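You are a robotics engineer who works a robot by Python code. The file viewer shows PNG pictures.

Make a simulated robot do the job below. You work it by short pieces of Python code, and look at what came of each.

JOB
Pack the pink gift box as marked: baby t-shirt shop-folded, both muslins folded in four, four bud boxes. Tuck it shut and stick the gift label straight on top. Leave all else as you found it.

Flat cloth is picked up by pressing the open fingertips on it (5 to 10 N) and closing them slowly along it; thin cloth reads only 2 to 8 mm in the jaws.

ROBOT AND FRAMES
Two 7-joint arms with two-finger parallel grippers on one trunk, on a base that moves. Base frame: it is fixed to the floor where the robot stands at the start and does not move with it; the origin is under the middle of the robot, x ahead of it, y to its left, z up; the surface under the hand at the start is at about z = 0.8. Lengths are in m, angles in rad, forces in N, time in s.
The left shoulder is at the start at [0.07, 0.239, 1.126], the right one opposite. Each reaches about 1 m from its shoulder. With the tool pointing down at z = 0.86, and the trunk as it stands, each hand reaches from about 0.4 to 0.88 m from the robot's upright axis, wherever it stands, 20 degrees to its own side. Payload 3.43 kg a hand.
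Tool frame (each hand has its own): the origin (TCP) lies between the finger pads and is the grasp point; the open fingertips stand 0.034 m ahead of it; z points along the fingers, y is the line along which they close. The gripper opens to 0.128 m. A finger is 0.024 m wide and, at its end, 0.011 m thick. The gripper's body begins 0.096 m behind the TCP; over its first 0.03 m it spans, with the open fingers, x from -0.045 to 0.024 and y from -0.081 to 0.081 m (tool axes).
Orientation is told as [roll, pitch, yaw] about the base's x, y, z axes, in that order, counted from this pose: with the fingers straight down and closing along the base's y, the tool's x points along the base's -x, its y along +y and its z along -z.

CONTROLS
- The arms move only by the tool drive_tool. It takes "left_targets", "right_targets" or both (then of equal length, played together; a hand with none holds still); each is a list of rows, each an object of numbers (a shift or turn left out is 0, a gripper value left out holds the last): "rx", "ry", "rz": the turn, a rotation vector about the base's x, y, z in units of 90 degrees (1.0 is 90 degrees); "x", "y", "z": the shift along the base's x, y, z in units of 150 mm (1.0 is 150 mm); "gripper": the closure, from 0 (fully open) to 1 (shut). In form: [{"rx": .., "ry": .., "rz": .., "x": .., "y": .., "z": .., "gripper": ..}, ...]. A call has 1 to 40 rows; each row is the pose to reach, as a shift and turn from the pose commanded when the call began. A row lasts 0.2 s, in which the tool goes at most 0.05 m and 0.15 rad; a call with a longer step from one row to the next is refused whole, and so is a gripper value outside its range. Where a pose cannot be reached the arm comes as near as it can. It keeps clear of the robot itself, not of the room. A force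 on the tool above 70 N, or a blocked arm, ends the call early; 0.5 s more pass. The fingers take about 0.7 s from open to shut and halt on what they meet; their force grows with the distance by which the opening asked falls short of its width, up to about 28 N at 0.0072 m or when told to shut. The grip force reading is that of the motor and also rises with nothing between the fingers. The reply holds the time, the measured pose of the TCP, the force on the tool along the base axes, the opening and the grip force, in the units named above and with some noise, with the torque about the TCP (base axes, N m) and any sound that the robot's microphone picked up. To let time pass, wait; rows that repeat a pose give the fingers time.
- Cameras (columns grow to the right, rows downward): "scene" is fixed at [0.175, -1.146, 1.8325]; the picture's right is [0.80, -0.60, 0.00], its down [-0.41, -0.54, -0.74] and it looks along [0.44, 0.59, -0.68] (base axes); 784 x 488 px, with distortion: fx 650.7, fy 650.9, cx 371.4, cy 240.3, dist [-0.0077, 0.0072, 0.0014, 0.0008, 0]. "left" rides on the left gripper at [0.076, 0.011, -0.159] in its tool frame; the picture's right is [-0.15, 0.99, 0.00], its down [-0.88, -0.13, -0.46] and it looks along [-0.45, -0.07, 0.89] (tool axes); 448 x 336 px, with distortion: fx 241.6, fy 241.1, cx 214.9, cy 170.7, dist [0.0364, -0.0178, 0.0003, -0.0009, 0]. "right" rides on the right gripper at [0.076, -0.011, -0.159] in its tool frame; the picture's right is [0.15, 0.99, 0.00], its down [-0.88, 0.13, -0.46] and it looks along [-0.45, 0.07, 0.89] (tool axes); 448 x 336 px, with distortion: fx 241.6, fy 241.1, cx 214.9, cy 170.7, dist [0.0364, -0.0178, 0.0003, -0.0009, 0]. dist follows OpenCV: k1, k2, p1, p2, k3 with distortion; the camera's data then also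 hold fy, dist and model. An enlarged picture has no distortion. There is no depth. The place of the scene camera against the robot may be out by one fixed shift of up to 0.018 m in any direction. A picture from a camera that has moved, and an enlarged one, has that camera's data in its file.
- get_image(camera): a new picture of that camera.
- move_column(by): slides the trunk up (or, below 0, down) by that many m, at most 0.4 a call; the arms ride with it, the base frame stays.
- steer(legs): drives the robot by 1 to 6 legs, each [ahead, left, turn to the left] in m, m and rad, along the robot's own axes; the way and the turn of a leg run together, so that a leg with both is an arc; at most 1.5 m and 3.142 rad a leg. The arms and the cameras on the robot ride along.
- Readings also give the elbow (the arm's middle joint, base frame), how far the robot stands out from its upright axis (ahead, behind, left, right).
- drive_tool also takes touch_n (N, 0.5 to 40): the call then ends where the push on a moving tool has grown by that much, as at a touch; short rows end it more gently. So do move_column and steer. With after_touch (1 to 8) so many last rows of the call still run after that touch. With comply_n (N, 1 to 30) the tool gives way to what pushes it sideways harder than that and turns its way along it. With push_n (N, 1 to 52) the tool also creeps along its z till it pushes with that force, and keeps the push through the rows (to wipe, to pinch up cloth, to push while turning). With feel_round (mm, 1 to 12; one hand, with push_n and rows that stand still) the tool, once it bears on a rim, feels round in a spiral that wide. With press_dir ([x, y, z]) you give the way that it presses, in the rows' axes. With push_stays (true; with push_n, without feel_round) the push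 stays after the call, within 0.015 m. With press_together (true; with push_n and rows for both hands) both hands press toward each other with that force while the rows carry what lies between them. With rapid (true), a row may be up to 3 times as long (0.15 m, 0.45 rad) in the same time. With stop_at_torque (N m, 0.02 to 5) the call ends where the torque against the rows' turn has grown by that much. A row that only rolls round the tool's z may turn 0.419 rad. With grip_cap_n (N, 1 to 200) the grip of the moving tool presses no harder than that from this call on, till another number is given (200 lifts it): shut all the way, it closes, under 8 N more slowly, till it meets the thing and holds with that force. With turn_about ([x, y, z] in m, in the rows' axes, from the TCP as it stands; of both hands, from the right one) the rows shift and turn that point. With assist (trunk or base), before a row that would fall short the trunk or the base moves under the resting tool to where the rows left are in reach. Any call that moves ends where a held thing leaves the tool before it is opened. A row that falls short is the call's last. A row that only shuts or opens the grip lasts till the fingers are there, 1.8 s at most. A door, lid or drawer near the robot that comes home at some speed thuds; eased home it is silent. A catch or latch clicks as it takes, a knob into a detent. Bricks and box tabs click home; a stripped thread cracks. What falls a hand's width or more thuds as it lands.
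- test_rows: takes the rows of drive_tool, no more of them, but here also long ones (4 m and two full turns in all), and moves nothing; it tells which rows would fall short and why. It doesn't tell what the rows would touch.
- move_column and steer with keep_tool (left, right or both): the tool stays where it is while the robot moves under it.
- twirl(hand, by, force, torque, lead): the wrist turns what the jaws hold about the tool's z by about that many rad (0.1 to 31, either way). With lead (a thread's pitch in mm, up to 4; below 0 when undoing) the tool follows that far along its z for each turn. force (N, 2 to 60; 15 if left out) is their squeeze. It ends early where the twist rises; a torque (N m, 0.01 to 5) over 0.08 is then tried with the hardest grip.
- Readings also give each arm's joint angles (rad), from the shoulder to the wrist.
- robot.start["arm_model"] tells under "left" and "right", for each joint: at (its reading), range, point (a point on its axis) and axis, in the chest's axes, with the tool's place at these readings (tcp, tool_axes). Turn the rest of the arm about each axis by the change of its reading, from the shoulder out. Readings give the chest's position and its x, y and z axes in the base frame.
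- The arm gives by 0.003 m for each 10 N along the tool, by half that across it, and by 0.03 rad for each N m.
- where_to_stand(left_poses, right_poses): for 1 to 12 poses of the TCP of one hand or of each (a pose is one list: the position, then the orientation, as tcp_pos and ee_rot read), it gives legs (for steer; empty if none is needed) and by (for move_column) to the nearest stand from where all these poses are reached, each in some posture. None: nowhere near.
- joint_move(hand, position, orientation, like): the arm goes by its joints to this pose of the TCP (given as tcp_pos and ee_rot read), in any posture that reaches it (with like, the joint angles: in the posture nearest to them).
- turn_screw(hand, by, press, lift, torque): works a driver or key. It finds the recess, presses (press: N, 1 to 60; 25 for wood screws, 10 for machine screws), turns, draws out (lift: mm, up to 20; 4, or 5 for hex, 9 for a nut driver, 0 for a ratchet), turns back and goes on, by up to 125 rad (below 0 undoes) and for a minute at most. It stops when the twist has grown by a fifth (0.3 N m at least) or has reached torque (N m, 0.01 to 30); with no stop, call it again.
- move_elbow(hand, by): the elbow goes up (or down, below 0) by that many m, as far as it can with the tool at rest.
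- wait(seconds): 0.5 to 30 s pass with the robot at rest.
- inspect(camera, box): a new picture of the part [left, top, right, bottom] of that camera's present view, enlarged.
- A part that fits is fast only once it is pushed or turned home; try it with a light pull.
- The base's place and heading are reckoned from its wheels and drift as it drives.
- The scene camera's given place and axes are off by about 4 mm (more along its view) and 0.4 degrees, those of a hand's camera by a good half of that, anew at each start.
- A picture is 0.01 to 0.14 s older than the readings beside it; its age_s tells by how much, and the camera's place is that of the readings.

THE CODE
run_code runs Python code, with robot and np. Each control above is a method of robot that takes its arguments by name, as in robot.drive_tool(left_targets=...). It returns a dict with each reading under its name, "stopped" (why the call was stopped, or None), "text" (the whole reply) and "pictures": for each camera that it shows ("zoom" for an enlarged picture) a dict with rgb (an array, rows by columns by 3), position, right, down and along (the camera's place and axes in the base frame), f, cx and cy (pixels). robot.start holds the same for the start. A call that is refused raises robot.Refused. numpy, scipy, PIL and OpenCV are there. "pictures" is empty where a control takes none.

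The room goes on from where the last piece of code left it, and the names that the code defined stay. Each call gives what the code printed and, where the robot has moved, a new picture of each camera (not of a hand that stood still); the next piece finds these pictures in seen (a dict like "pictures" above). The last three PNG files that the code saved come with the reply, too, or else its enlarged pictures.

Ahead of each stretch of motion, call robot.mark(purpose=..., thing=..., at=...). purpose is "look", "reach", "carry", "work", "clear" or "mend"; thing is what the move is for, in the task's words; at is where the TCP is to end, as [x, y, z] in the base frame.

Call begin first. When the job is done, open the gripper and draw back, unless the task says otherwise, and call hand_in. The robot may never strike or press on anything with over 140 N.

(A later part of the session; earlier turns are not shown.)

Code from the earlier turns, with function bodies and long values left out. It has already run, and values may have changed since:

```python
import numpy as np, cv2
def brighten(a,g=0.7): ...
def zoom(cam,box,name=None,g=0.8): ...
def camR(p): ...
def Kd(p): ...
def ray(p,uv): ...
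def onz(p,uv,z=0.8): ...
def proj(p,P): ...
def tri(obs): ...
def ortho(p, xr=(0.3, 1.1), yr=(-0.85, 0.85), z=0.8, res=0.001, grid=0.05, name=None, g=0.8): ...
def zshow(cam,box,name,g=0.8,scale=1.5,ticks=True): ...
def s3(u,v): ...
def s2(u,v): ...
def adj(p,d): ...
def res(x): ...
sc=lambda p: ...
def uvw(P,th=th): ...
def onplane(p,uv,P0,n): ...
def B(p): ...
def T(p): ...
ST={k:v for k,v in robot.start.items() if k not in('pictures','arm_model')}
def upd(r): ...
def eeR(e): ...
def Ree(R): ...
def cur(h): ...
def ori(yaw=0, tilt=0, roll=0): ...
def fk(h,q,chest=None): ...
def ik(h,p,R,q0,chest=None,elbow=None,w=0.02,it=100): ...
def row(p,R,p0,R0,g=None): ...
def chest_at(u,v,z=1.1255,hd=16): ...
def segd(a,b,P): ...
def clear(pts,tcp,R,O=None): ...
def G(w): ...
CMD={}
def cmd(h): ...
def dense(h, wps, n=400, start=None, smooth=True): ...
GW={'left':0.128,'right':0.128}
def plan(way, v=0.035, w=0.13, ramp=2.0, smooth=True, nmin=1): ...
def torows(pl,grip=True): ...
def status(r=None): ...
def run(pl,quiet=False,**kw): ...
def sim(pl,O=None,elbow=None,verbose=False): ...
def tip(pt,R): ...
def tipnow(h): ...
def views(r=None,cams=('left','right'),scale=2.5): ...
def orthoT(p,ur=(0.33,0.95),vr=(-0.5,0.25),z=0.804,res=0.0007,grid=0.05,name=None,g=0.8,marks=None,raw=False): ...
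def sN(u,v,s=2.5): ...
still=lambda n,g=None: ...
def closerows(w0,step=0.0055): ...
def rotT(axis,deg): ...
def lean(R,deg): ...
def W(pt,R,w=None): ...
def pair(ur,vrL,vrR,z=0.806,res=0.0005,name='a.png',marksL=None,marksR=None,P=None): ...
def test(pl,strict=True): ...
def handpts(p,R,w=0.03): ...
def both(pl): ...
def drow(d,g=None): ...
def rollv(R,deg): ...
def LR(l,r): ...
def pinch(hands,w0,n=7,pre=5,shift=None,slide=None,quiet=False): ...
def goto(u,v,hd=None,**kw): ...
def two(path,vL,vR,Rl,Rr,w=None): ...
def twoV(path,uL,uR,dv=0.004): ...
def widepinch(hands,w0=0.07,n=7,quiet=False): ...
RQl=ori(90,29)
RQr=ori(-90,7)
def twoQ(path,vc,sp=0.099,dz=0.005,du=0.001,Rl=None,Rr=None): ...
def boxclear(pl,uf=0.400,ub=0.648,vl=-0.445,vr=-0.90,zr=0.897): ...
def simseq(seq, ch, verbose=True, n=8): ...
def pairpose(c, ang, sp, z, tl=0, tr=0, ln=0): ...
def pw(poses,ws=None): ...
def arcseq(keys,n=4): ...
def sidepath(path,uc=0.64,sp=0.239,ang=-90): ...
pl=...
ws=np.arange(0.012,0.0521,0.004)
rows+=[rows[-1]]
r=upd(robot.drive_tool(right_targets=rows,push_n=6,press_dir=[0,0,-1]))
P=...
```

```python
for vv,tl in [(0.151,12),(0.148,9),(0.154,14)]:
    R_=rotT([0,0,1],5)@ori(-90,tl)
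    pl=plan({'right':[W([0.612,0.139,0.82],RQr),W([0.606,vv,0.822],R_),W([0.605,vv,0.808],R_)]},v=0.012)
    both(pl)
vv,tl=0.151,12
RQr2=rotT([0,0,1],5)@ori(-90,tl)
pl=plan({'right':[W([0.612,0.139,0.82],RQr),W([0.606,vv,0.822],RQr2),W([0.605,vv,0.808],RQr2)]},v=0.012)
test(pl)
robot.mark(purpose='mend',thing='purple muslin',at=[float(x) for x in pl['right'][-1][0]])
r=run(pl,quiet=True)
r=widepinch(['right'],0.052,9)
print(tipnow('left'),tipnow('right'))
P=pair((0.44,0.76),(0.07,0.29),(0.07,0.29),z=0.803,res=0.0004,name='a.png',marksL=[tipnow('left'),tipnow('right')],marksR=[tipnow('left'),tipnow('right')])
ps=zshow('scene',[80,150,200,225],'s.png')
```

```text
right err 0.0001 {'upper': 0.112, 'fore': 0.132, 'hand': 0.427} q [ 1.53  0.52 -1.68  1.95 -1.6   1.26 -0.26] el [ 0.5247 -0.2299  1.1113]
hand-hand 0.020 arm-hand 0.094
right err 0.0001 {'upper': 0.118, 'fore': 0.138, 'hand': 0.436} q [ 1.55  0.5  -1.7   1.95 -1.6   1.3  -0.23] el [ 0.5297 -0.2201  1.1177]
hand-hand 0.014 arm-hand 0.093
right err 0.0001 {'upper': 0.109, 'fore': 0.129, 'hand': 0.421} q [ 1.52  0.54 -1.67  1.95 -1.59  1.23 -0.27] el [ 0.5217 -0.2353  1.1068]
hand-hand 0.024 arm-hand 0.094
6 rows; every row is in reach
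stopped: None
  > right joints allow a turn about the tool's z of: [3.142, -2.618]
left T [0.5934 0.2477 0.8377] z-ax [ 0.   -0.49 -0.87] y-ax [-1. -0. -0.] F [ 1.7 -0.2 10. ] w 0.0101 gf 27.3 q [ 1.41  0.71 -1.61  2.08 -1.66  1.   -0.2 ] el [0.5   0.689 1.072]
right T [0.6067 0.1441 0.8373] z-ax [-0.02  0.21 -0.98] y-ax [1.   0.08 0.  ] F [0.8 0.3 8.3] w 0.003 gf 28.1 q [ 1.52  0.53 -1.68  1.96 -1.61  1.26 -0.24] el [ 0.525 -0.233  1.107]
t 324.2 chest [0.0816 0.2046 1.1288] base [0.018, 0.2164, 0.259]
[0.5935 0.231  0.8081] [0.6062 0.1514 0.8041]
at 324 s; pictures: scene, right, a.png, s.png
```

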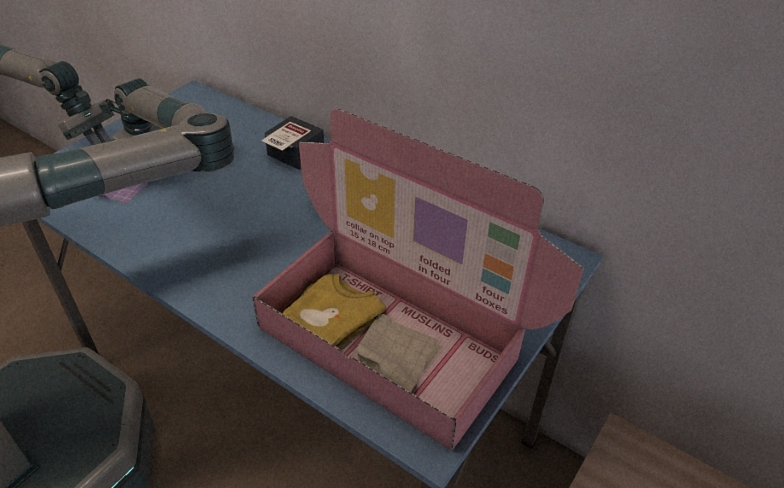

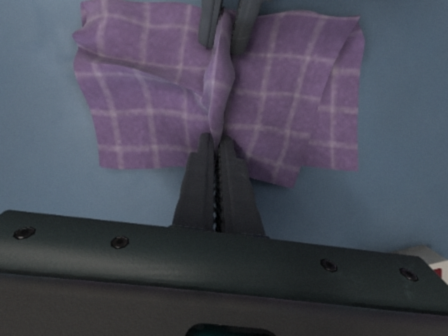

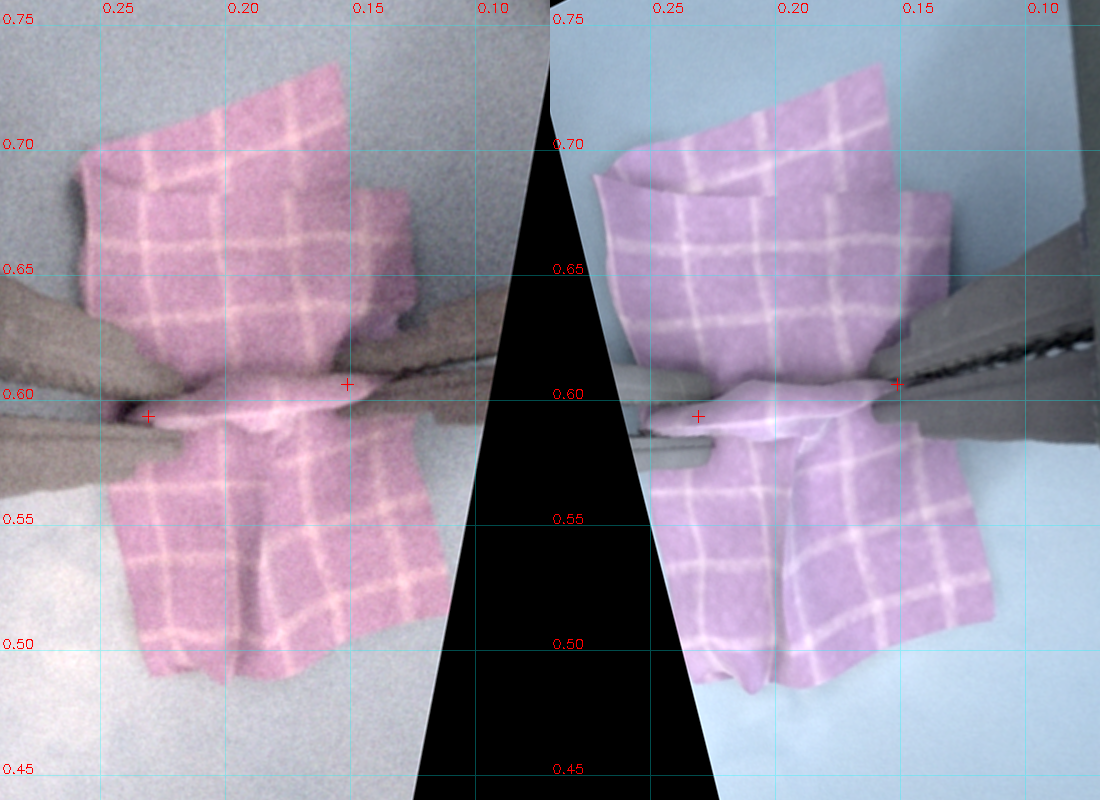

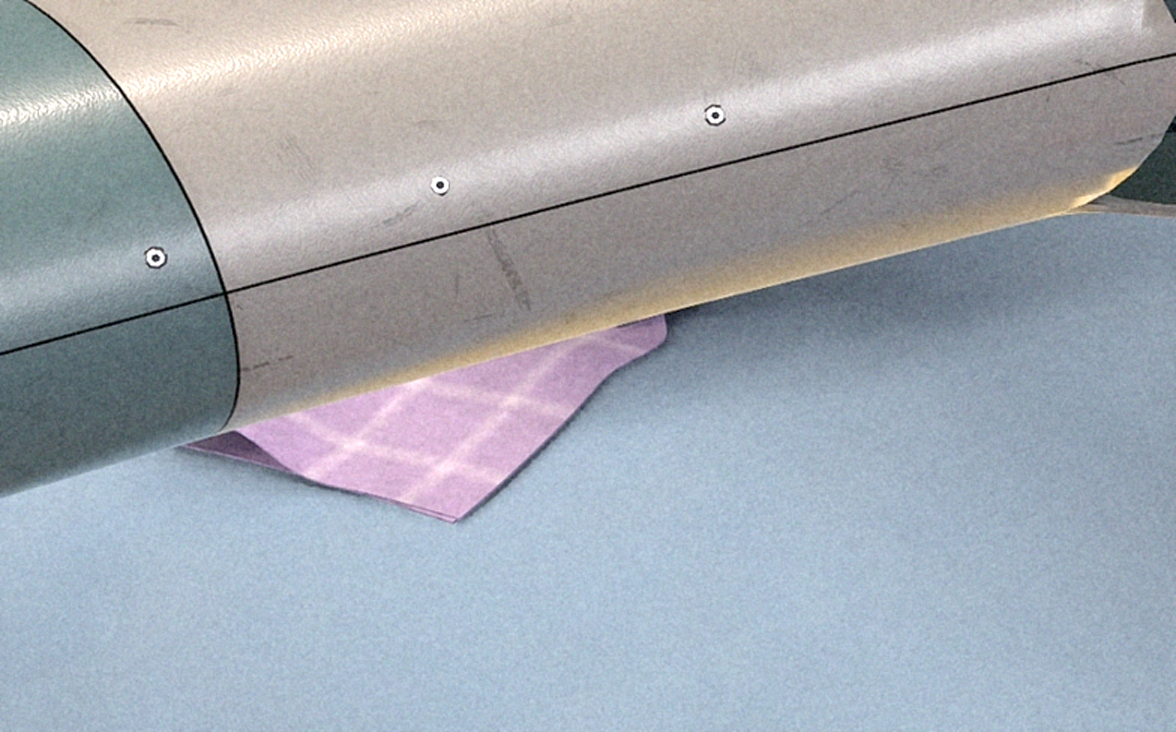

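```python
robot.mark(purpose='mend',thing='purple muslin',at=[float(x) for x in B([0.60,0.14,0.87])])
n=16
L=[drow([0,0,0],G(0.014+(0.086-0.014)*(i+1)/n)) for i in range(n)]
Rr_=[drow([-0.007*(i+1)/n,-0.003*(i+1)/n,0],G(0.007+(0.103-0.007)*(i+1)/n)) for i in range(n)]
r=upd(robot.drive_tool(left_targets=L+L[-1:],right_targets=Rr_+Rr_[-1:],push_n=6,press_dir=[0,0,-1]));CMD.clear();GW['left']=0.086;GW['right']=0.103;status(r)
pl=plan({'left':[W(tipnow('left')+[0,0,0.025],RQl,0.096)],'right':[W(tipnow('right')+[-0.003,0,0.025],ori(-90,12),0.096)]},v=0.015)
r=run(pl,quiet=True)
P=pair((0.42,0.78),(0.07,0.29),(0.07,0.29),z=0.803,res=0.0004,name='a.png',marksL=[tipnow('left'),tipnow('right')],marksR=[tipnow('left'),tipnow('right')])
ps=zshow('scene',[80,150,200,225],'s.png')
```

```text
stopped: None
  > left joints allow a turn about the tool's z of: [2.793, -3.142]
  > right joints allow a turn about the tool's z of: [3.142, -2.618]
left T [0.5928 0.2483 0.837 ] z-ax [ 0.   -0.49 -0.87] y-ax [-1.  0. -0.] F [1.  0.3 6.9] w 0.0851 gf 0.0 q [ 1.41  0.71 -1.61  2.08 -1.66  1.01 -0.2 ] el [0.501 0.689 1.072]
right T [0.6005 0.1409 0.8373] z-ax [-0.02  0.21 -0.98] y-ax [1.   0.09 0.  ] F [2.7 0.4 5.6] w 0.1028 gf 0.0 q [ 1.52  0.54 -1.67  1.99 -1.62  1.26 -0.24] el [ 0.523 -0.237  1.106]
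t 340.2 chest [0.0825 0.2046 1.1287] base [0.018, 0.2164, 0.259]
at 342 s; pictures: scene, right, left, a.png, s.png
```

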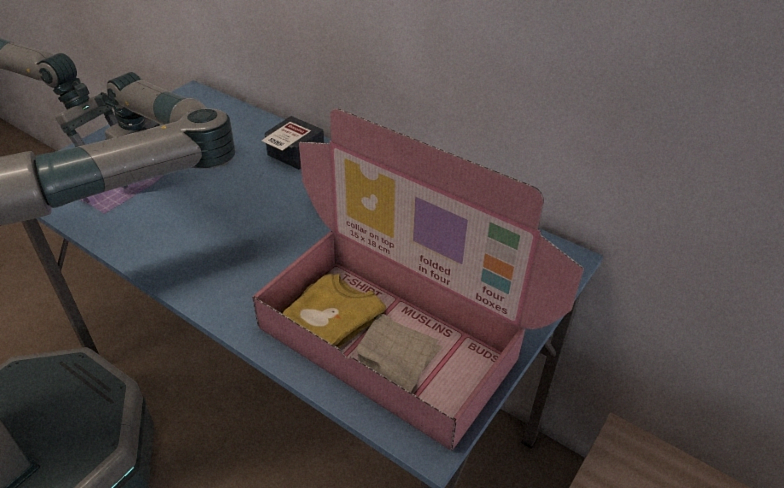

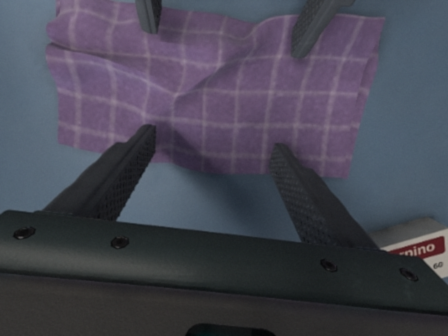

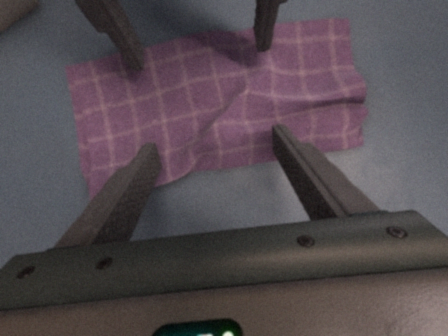

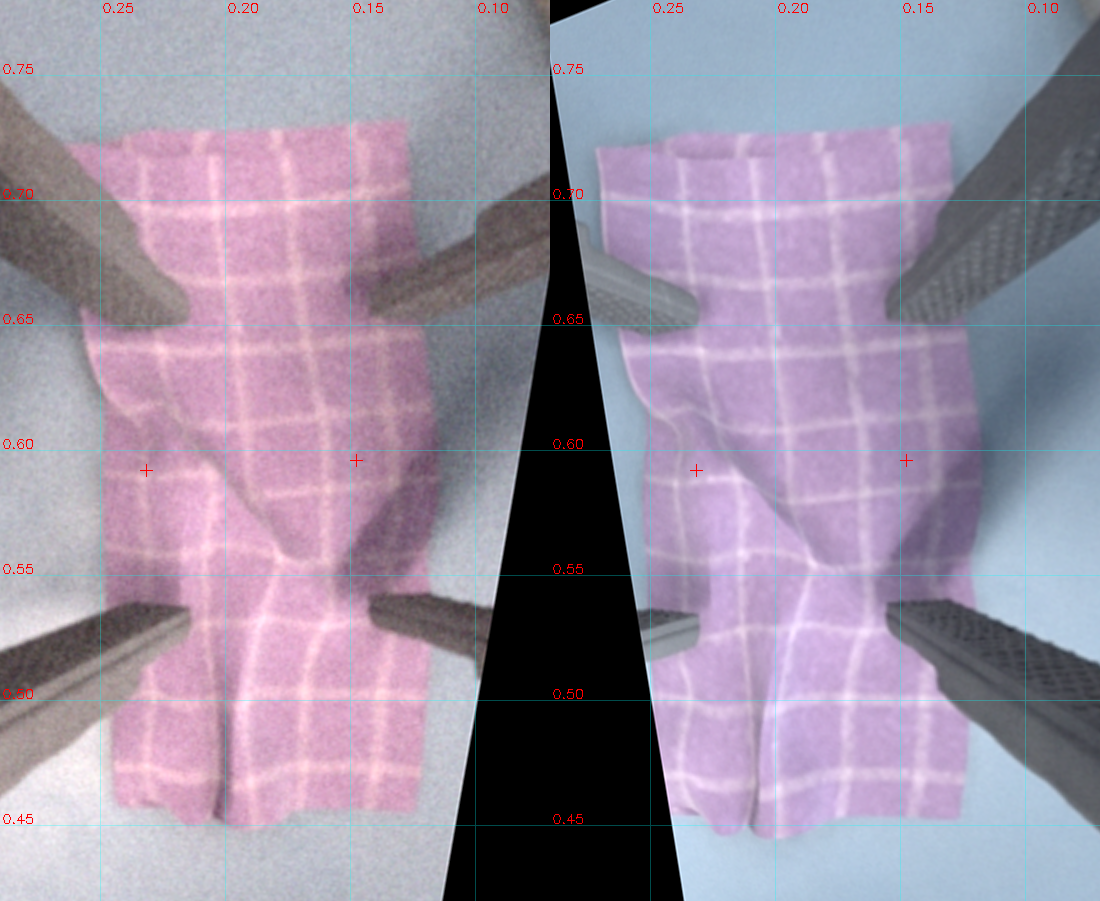

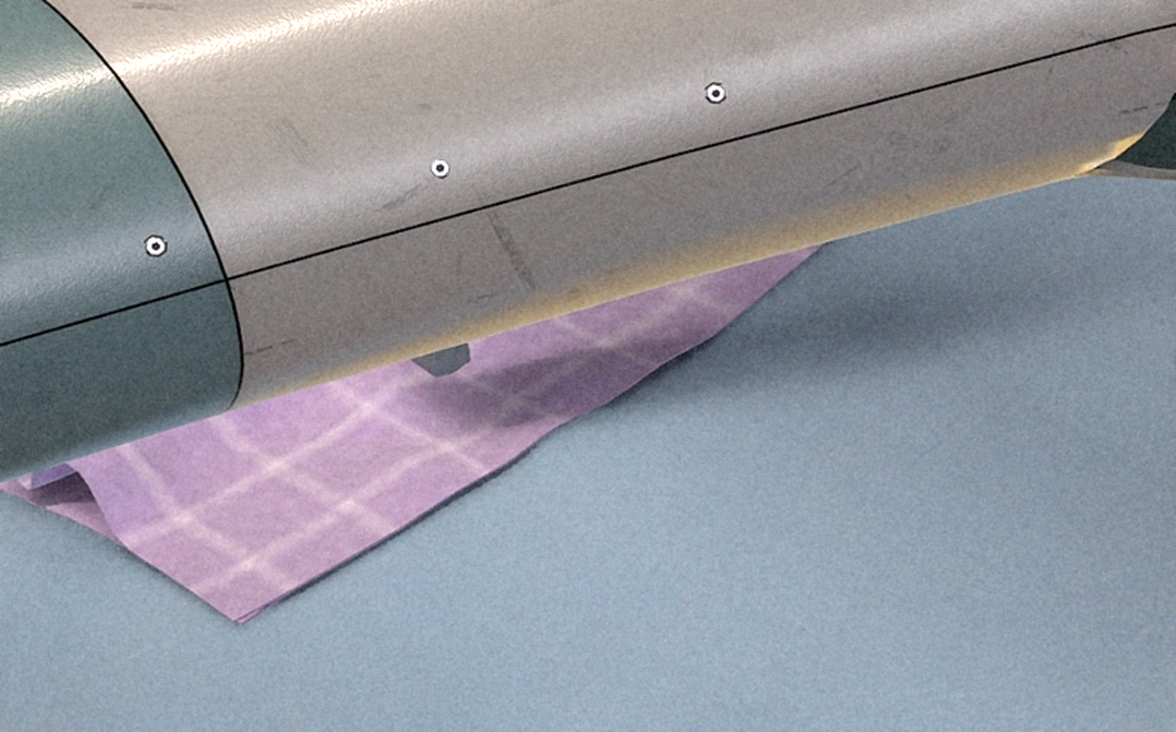

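```python
Rs=ori(90,36)
RR=ori(-90,12)
way={'left':[W([0.56,0.205,0.845],ori(90,32),0.085),W([0.523,0.16,0.835],Rs,0.076),W([0.523,0.156,0.8135],Rs),W([0.523,0.21,0.8128],Rs),W([0.523,0.262,0.8135],Rs),W([0.535,0.272,0.835],Rs),W([0.575,0.25,0.86],RQl,0.096)],
     'right':[W([0.605,0.10,0.84],RR),W([0.61,0.06,0.85],RR),W([0.61,0.06,0.85],RR),W([0.61,0.06,0.85],RR),W([0.605,0.08,0.85],RR),W([0.60,0.11,0.85],RR),W([0.595,0.14,0.85],RR)]}
pl=plan(way,v=0.012)
test(pl);both(pl)
robot.mark(purpose='mend',thing='purple muslin',at=[float(x) for x in B(tip([0.523,0.262,0.8135],Rs))])
r=run(pl)
P=pair((0.42,0.78),(0.07,0.31),(0.07,0.31),z=0.803,res=0.0004,name='a.png',marksL=[tipnow('left'),tipnow('right')],marksR=[tipnow('left'),tipnow('right')])
ps=zshow('scene',[70,150,190,225],'s.png')
```

```text
29 rows; every row is in reach
left err 0.0001 {'upper': 0.88, 'fore': 0.655, 'hand': 0.576} q [ 1.5   0.76 -1.58  2.16 -1.56  1.05 -0.18] el [0.491  0.7083 1.1048]
right err 0.0001 {'upper': 0.094, 'fore': 0.114, 'hand': 0.336} q [ 1.58  0.57 -1.63  2.03 -1.56  1.31 -0.14] el [ 0.5186 -0.2451  1.1324]
hand-hand 0.026 arm-hand 0.105
stopped: None
  > left joints allow a turn about the tool's z of: [2.793, -3.142]
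  > right joints allow a turn about the tool's z of: [3.142, -2.793]
left T [0.5755 0.2667 0.8896] z-ax [-0.01 -0.49 -0.87] y-ax [-1.    0.01  0.  ] F [ 1.   0.5 -1.1] w 0.0961 gf 0.1 q [ 1.5   0.77 -1.57  2.16 -1.55  1.05 -0.19] el [0.489 0.71  1.105]
right T [0.5943 0.1323 0.8802] z-ax [ 0.    0.2  -0.98] y-ax [1. 0. 0.] F [1.  0.1 0.1] w 0.0959 gf 0.0 q [ 1.58  0.56 -1.63  2.04 -1.57  1.32 -0.12] el [ 0.518 -0.245  1.132]
t 347.8 chest [0.0831 0.2046 1.1293] base [0.018, 0.2164, 0.259]
at 348 s; pictures: scene, right, left, a.png, s.png
```

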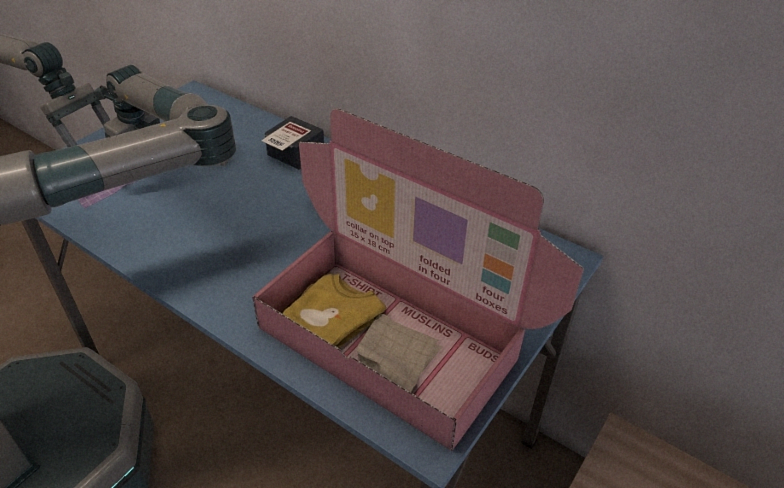

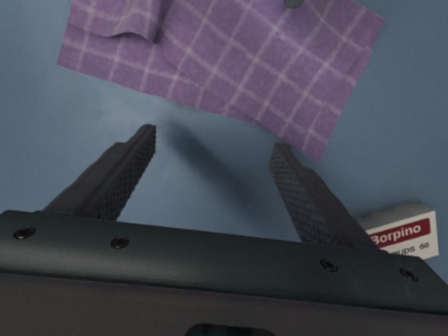

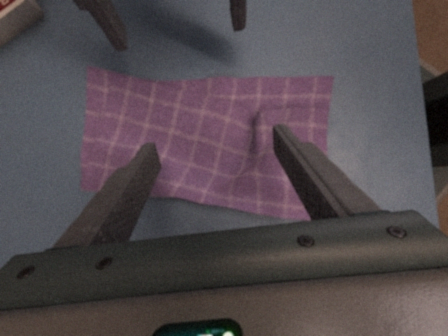

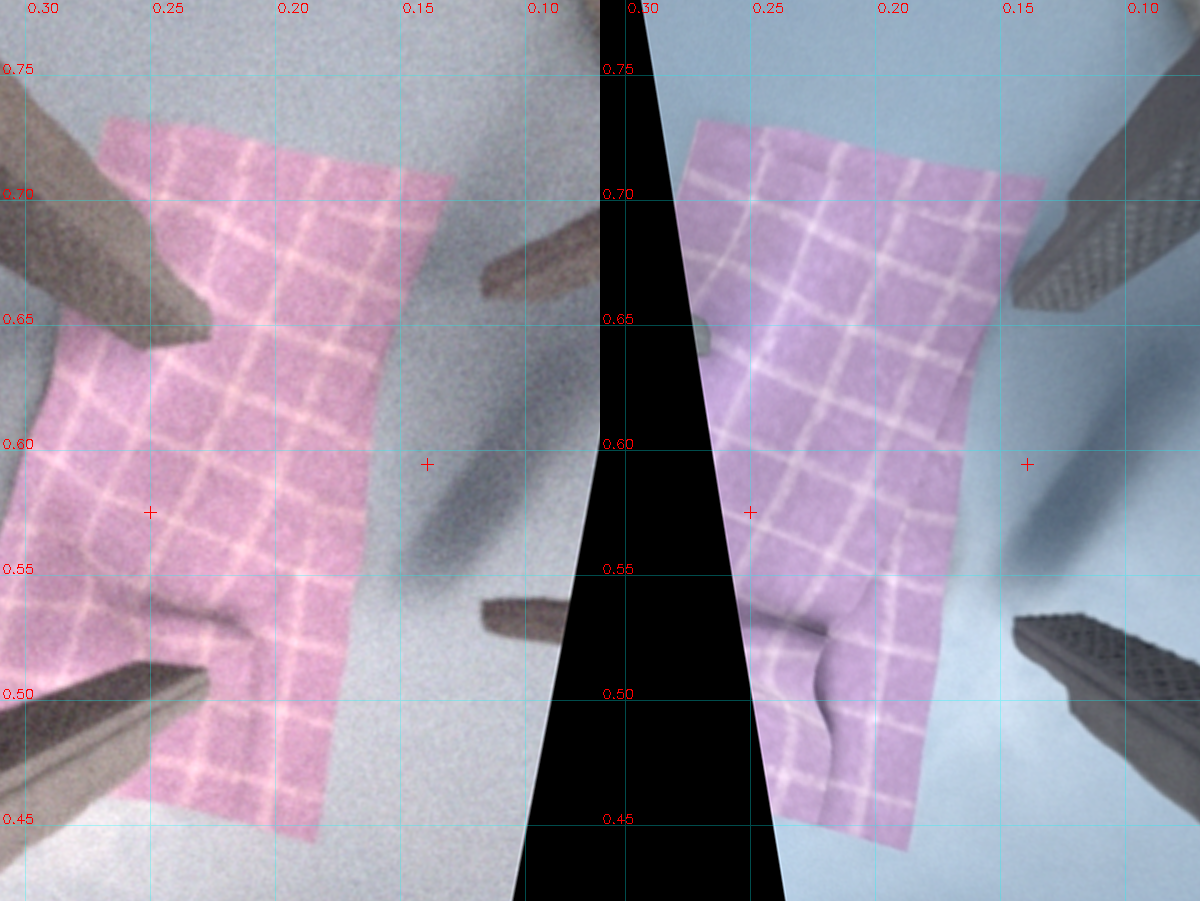

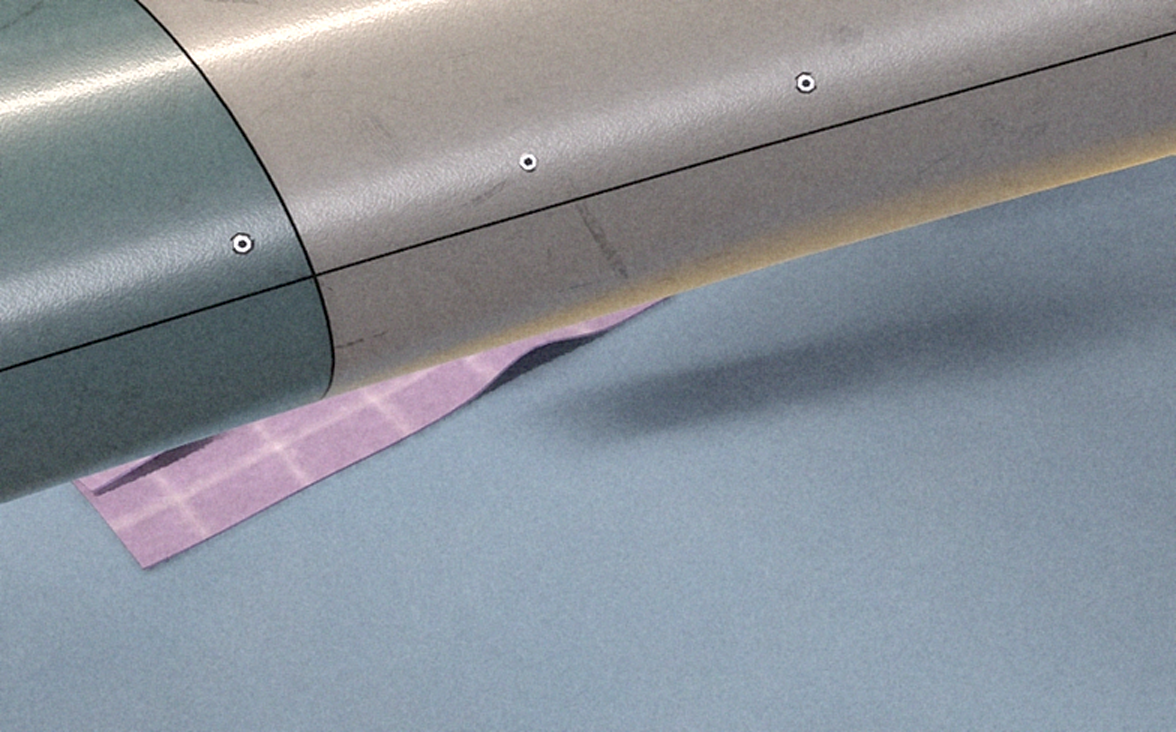

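```python
pl_=zshow('left',[60,40,380,260],'l.png',scale=1.3)
pr_=zshow('right',[30,0,250,130],'r.png',scale=1.3)
P=pair((0.42,0.76),(0.11,0.37),(0.11,0.37),z=0.804,res=0.0004,name='a.png',marksL=[tipnow('left'),tipnow('right')],marksR=[tipnow('left'),tipnow('right')])
```

```text
at 348 s; pictures: l.png, r.png, a.png
```

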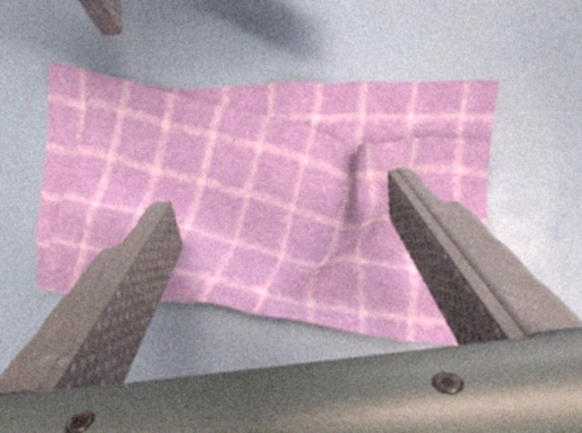

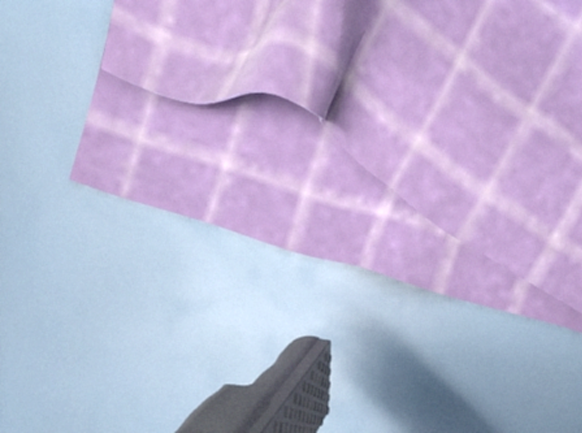

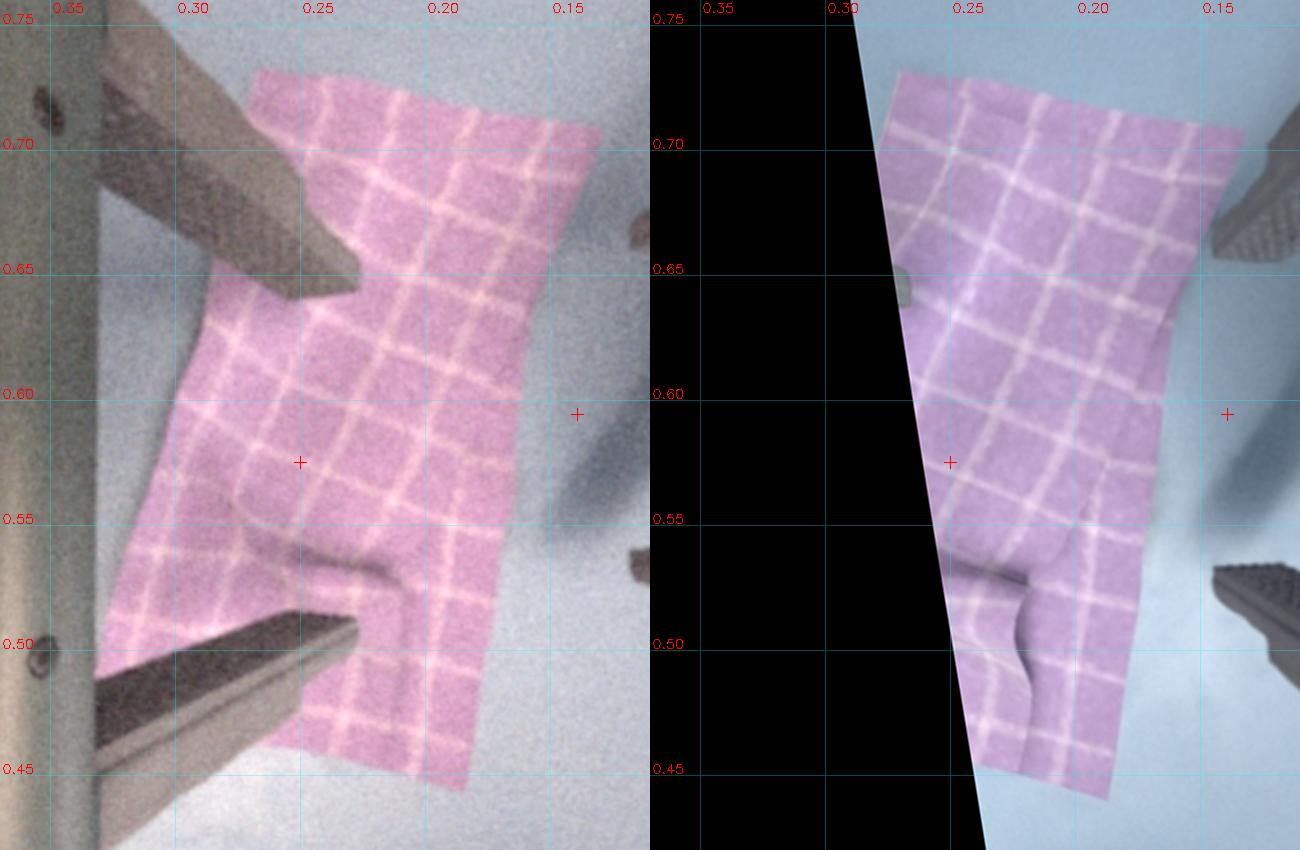

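```python
pl_=zshow('left',[225,85,325,160],'l.png',scale=2.2)
pr_=zshow('right',[80,0,180,75],'r.png',scale=2.2)
print(pl_['rgb'].shape,T(pl_['position']),T(pr_['position']))
```

```text
(733, 986, 3) [0.5653 0.2783 1.0662] [0.5822 0.1736 1.0522]
at 348 s; pictures: l.png, r.png
```

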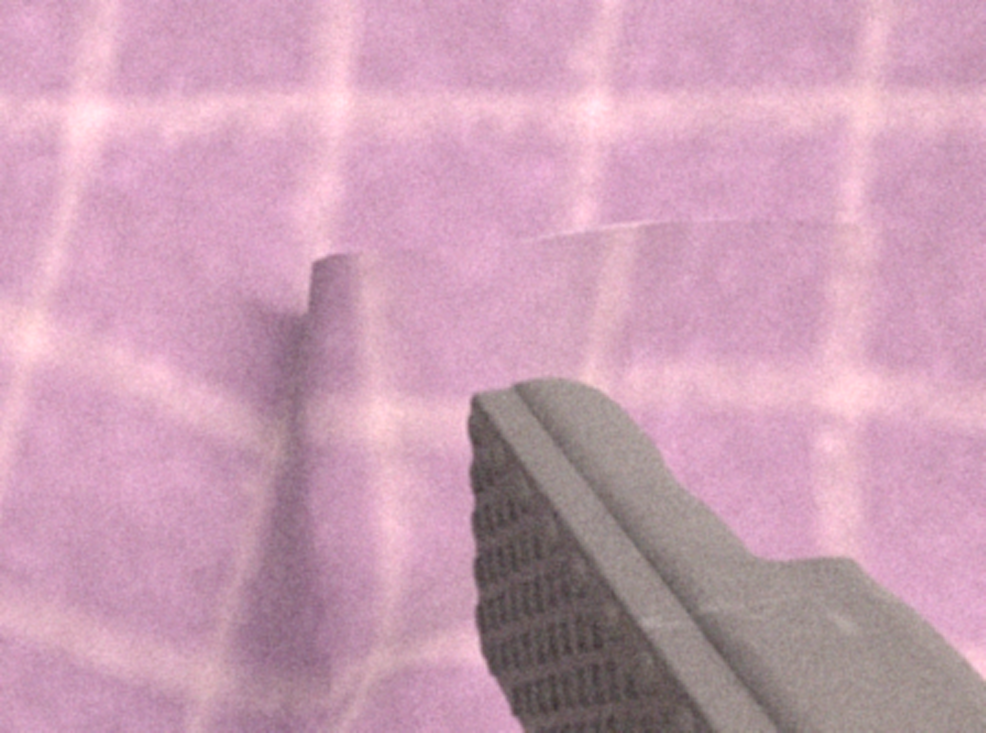

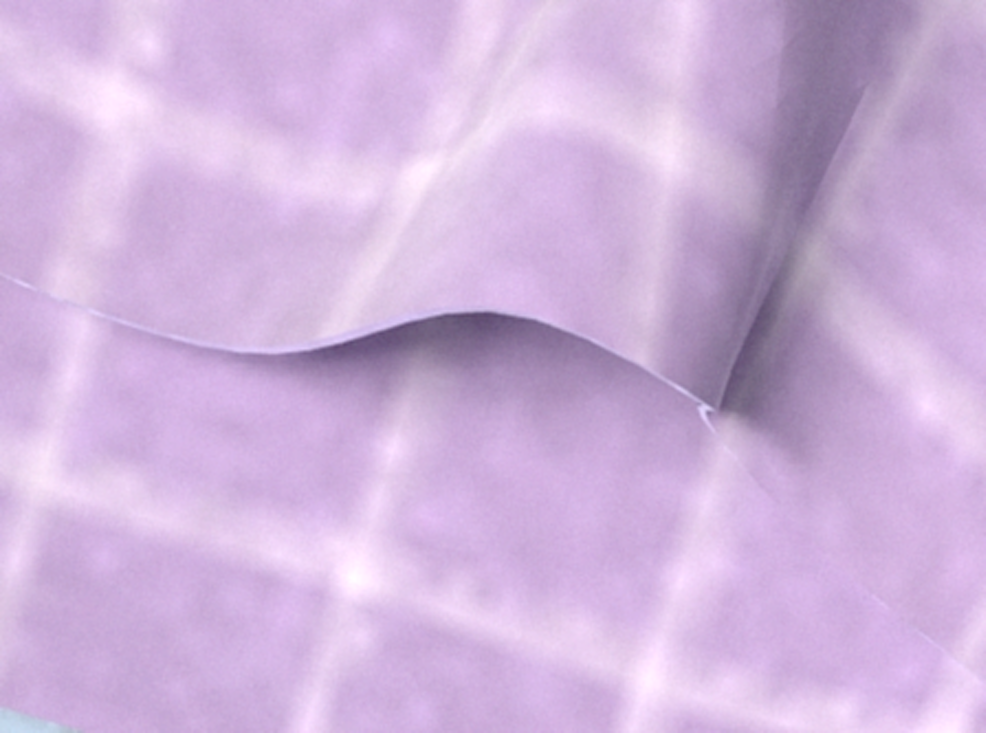

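```python
for nm,a,b in [('bottom x1',(865,108),(40,487)),('bottom x2',(597,108),(355,580)),('bottom x3',(338,105),(648,685)),('top x1',(848,395),(120,105)),('top x2',(598,380),(420,175)),('top x3',(380,420),(668,160)),('edge3',(365,254),(648,365)),('tipfold',(314,262),(718,410))]:
    X,e=tri([(pl_,a),(pr_,b)]);print(nm,T(X),e)
```

```text
bottom x1 [0.4665 0.2029 0.8067] [array([ 8.2, -3.7]), array([11.1,  0.1])]
bottom x2 [0.4956 0.199  0.8084] [array([ 4.8, -1.9]), array([6.5, 0.1])]
bottom x3 [0.5228 0.1941 0.8076] [array([ 5. , -1.9]), array([ 6.6, -0.1])]
top x1 [0.4746 0.2344 0.8104] [array([ 5.3, -1.9]), array([7.5, 0.6])]
top x2 [0.503  0.2307 0.8193] [array([-0. ,  0.3]), array([0.4, 0.2])]
top x3 [0.5265 0.233  0.8277] [array([ 5.6, -1.9]), array([7.6, 0.3])]
edge3 [0.5263 0.2169 0.8305] [array([ 2.5, -0.8]), array([3.6, 0.2])]
tipfold [0.5308 0.2154 0.8247] [array([0.6, 0. ]), array([1. , 0.2])]
at 348 s; pictures: none, as the robot has not moved
```

```python
Rb=rotT([0,0,1],-10)@ori(90,20)
way={'left':[W([0.535,0.238,0.85],Rb,0.06),W([0.519,0.232,0.835],Rb,0.05),W([0.519,0.232,0.8105],Rb,0.05)]}
pl=plan(way,v=0.015)
test(pl);both(pl)
both(plan({'left':[W([0.515,0.199,0.815],Rb)]}))
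```

```text
9 rows; every row is in reach
left err 0.0001 {'upper': 0.881, 'fore': 0.661, 'hand': 0.616} q [ 1.49  0.62 -1.67  2.23 -1.68  1.15 -0.12] el [0.5233 0.6595 1.0947]
hand-hand 0.013 arm-hand 0.079
left err 0.0001 {'upper': 0.878, 'fore': 0.629, 'hand': 0.584} q [ 1.49  0.54 -1.67  2.2  -1.69  1.15 -0.05] el [0.5407 0.6268 1.0966]
hand-hand 0.013 arm-hand 0.051
at 348 s; pictures: scene
```

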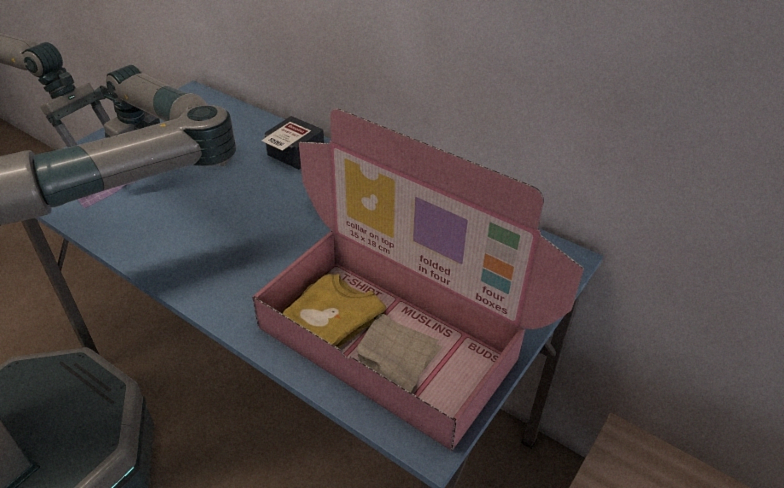

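```python
way['right']=[W([0.598,0.10,0.855],RR),W([0.60,0.085,0.86],RR),W([0.60,0.085,0.86],RR)]
pl=plan(way,v=0.015)
test(pl);both(pl)
robot.mark(purpose='mend',thing='purple muslin',at=[float(x) for x in pl['left'][-1][0]])
r=run(pl,quiet=True)
r=upd(robot.drive_tool(left_targets=[{'gripper':G(w),'x':0.0} for w in (0.035,0.02,0.008,0,0)]));GW['left']=0;print(ST['left_grip_width'],ST['left_grip_force'],tipnow('left'))
pl=plan({'left':[W([0.515,0.201,0.816],Rb)]},v=0.007)
r=run(pl)
P=pair((0.42,0.76),(0.11,0.37),(0.11,0.37),z=0.804,res=0.0004,name='a.png',marksL=[tipnow('left'),tipnow('right')],marksR=[tipnow('left'),tipnow('right')])
```

```text
9 rows; every row is in reach
left err 0.0001 {'upper': 0.881, 'fore': 0.661, 'hand': 0.616} q [ 1.49  0.62 -1.67  2.23 -1.68  1.15 -0.12] el [0.5233 0.6595 1.0947]
right err 0.0001 {'upper': 0.094, 'fore': 0.114, 'hand': 0.362} q [ 1.59  0.69 -1.62  2.05 -1.52  1.33 -0.24] el [ 0.4892 -0.2905  1.1365]
hand-hand 0.042 arm-hand 0.123
0.0023 17.8 [0.5195 0.2317 0.8109]
stopped: None
  > left joints allow a turn about the tool's z of: [2.967, -3.142]
left T [0.5174 0.2125 0.8483] z-ax [-0.06 -0.34 -0.94] y-ax [-0.98  0.18  0.  ] F [ 0.3  0.4 -0.1] w 0.0023 gf 17.0 q [ 1.49  0.55 -1.66  2.22 -1.69  1.16 -0.06] el [0.539 0.63  1.097]
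right T [0.599  0.077  0.8899] z-ax [ 0.    0.2  -0.98] y-ax [1. 0. 0.] F [1.4 0.3 0. ] w 0.0959 gf 0.0 q [ 1.6   0.69 -1.63  2.06 -1.53  1.33 -0.23] el [ 0.49  -0.291  1.138]
t 358.8 chest [0.0831 0.204  1.1315] base [0.018, 0.2164, 0.259]
at 359 s; pictures: scene, right, left, a.png
```

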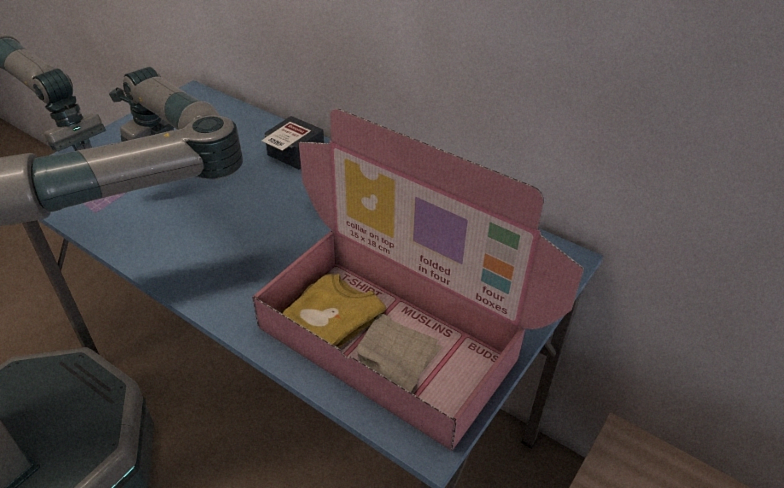

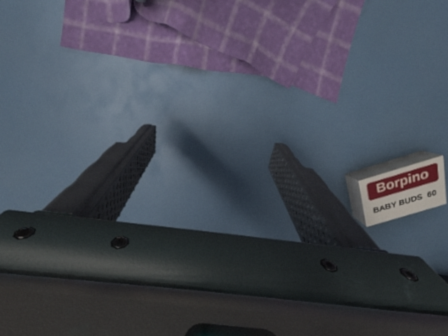

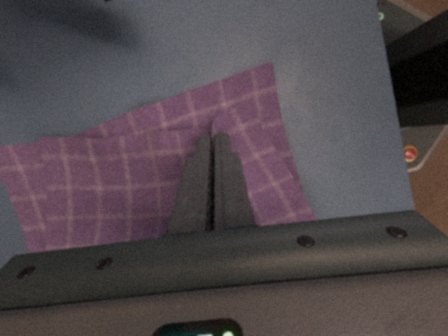

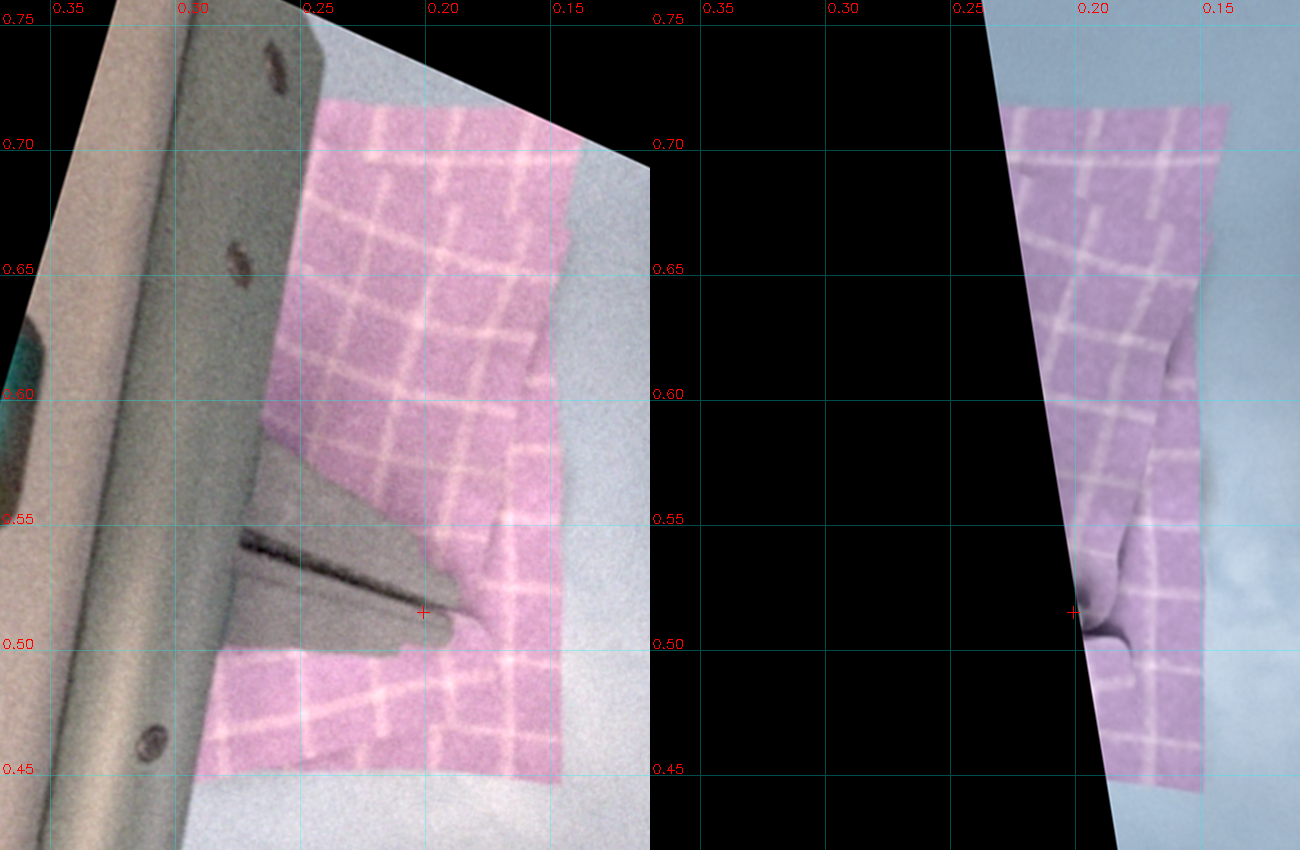

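```python
Rh=ori(-90,33)
way={'right':[W([0.55,0.13,0.84],ori(-90,28),0.112),W([0.519,0.1605,0.828],Rh,0.112),W([0.519,0.1605,0.8105],Rh,0.112)]}
pl=plan(way,v=0.018)
test(pl);both(pl)
A=handpts(B(tip([0.519,0.1605,0.807],Rh)),Rh,0.112)
for pt in ([0.515,0.201,0.816],[0.516,0.185,0.84],[0.517,0.171,0.815]):
    Bp=handpts(B(tip(pt,Rb)),Rb,0.003);print(np.linalg.norm(A[:,None]-Bp[None],axis=2).min())
```

```text
10 rows; every row is in reach
right err 0.0001 {'upper': 0.094, 'fore': 0.114, 'hand': 0.343} q [ 1.34  0.77 -1.6   2.27 -1.76  0.96 -0.11] el [ 0.4583 -0.3187  1.0574]
hand-hand 0.016 arm-hand 0.104
0.019914805327542334
0.026878969575713108
0.00995016262917016
at 359 s; pictures: scene
```

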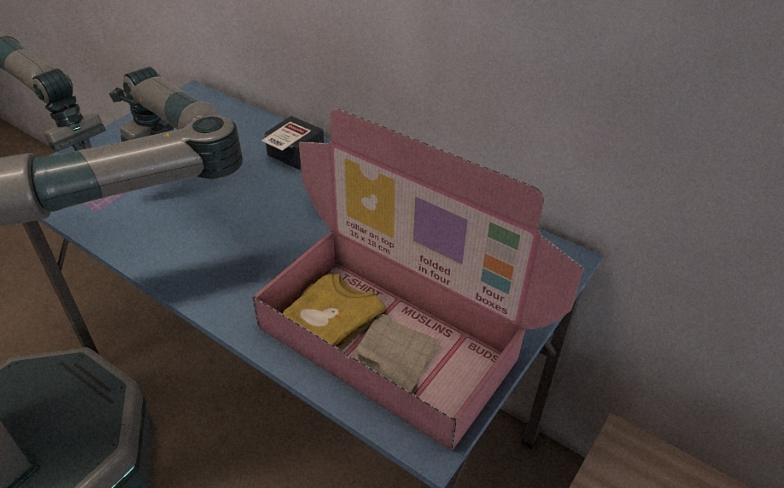

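```python
Rh=ori(-90,42);Rb2=rotT([0,0,1],-6)@ori(90,26)
way={'right':[W([0.56,0.115,0.845],ori(-90,33),0.112),W([0.519,0.16,0.828],Rh,0.112),W([0.519,0.16,0.8125],Rh,0.112)]}
pl=plan(way,v=0.018)
test(pl);both(pl)
A=handpts(B(tip([0.519,0.16,0.809],Rh)),Rh,0.112)
g=[]
for pt,R_ in (([0.515,0.201,0.816],Rb),([0.516,0.185,0.84],Rb2),([0.517,0.171,0.817],Rb2)):
    Bp=handpts(B(tip(pt,R_)),R_,0.003);g.append(np.linalg.norm(A[:,None]-Bp[None],axis=2).min())
print(g);assert min(g)>0.022
robot.mark(purpose='mend',thing='purple muslin',at=[float(x) for x in pl['right'][-1][0]])
r=run(pl,quiet=True)
r=upd(robot.drive_tool(right_targets=still(6),push_n=5,press_dir=[0,0,-1],push_stays=True));CMD.pop('right',None);print(tipnow('right'),T(ST['right_force']))
pl=plan({'left':[W([0.516,0.19,0.84],Rb2),W([0.517,0.176,0.835],Rb2),W([0.517,0.171,0.817],Rb2)]},v=0.008)
r=run(pl)
P=pair((0.42,0.76),(0.11,0.37),(0.11,0.37),z=0.804,res=0.0004,name='a.png',marksL=[tipnow('left'),tipnow('right')],marksR=[tipnow('left'),tipnow('right')])
P=views()
```

```text
10 rows; every row is in reach
right err 0.0 {'upper': 0.094, 'fore': 0.114, 'hand': 0.308} q [ 1.26  0.86 -1.57  2.26 -1.7   0.81 -0.26] el [ 0.427  -0.3451  1.0391]
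hand-hand 0.018 arm-hand 0.108
[np.float64(0.04923282315947158), np.float64(0.05757959917446074), np.float64(0.0417734140845486)]
[0.519  0.1601 0.8092] [1.0863 1.2489 5.5   ]
stopped: None
  > left joints allow a turn about the tool's z of: [2.967, -2.967]
left T [0.5187 0.1865 0.8472] z-ax [-0.05 -0.44 -0.9 ] y-ax [-0.99  0.11 -0.  ] F [0.9 0.4 0. ] w 0.0023 gf 17.0 q [ 1.44  0.54 -1.63  2.22 -1.75  1.08  0.02] el [0.537 0.628 1.079]
right T [0.5189 0.1371 0.8342] z-ax [ 0.    0.68 -0.74] y-ax [ 1.   -0.01 -0.  ] F [1.6 0.8 3.9] w 0.1113 gf 0.1 q [ 1.25  0.86 -1.56  2.27 -1.72  0.8  -0.24] el [ 0.425 -0.347  1.035]
t 365.6 chest [0.0824 0.2039 1.1294] base [0.018, 0.2164, 0.259]
at 366 s; pictures: scene, right, left, a.png, left.png, right.png
```

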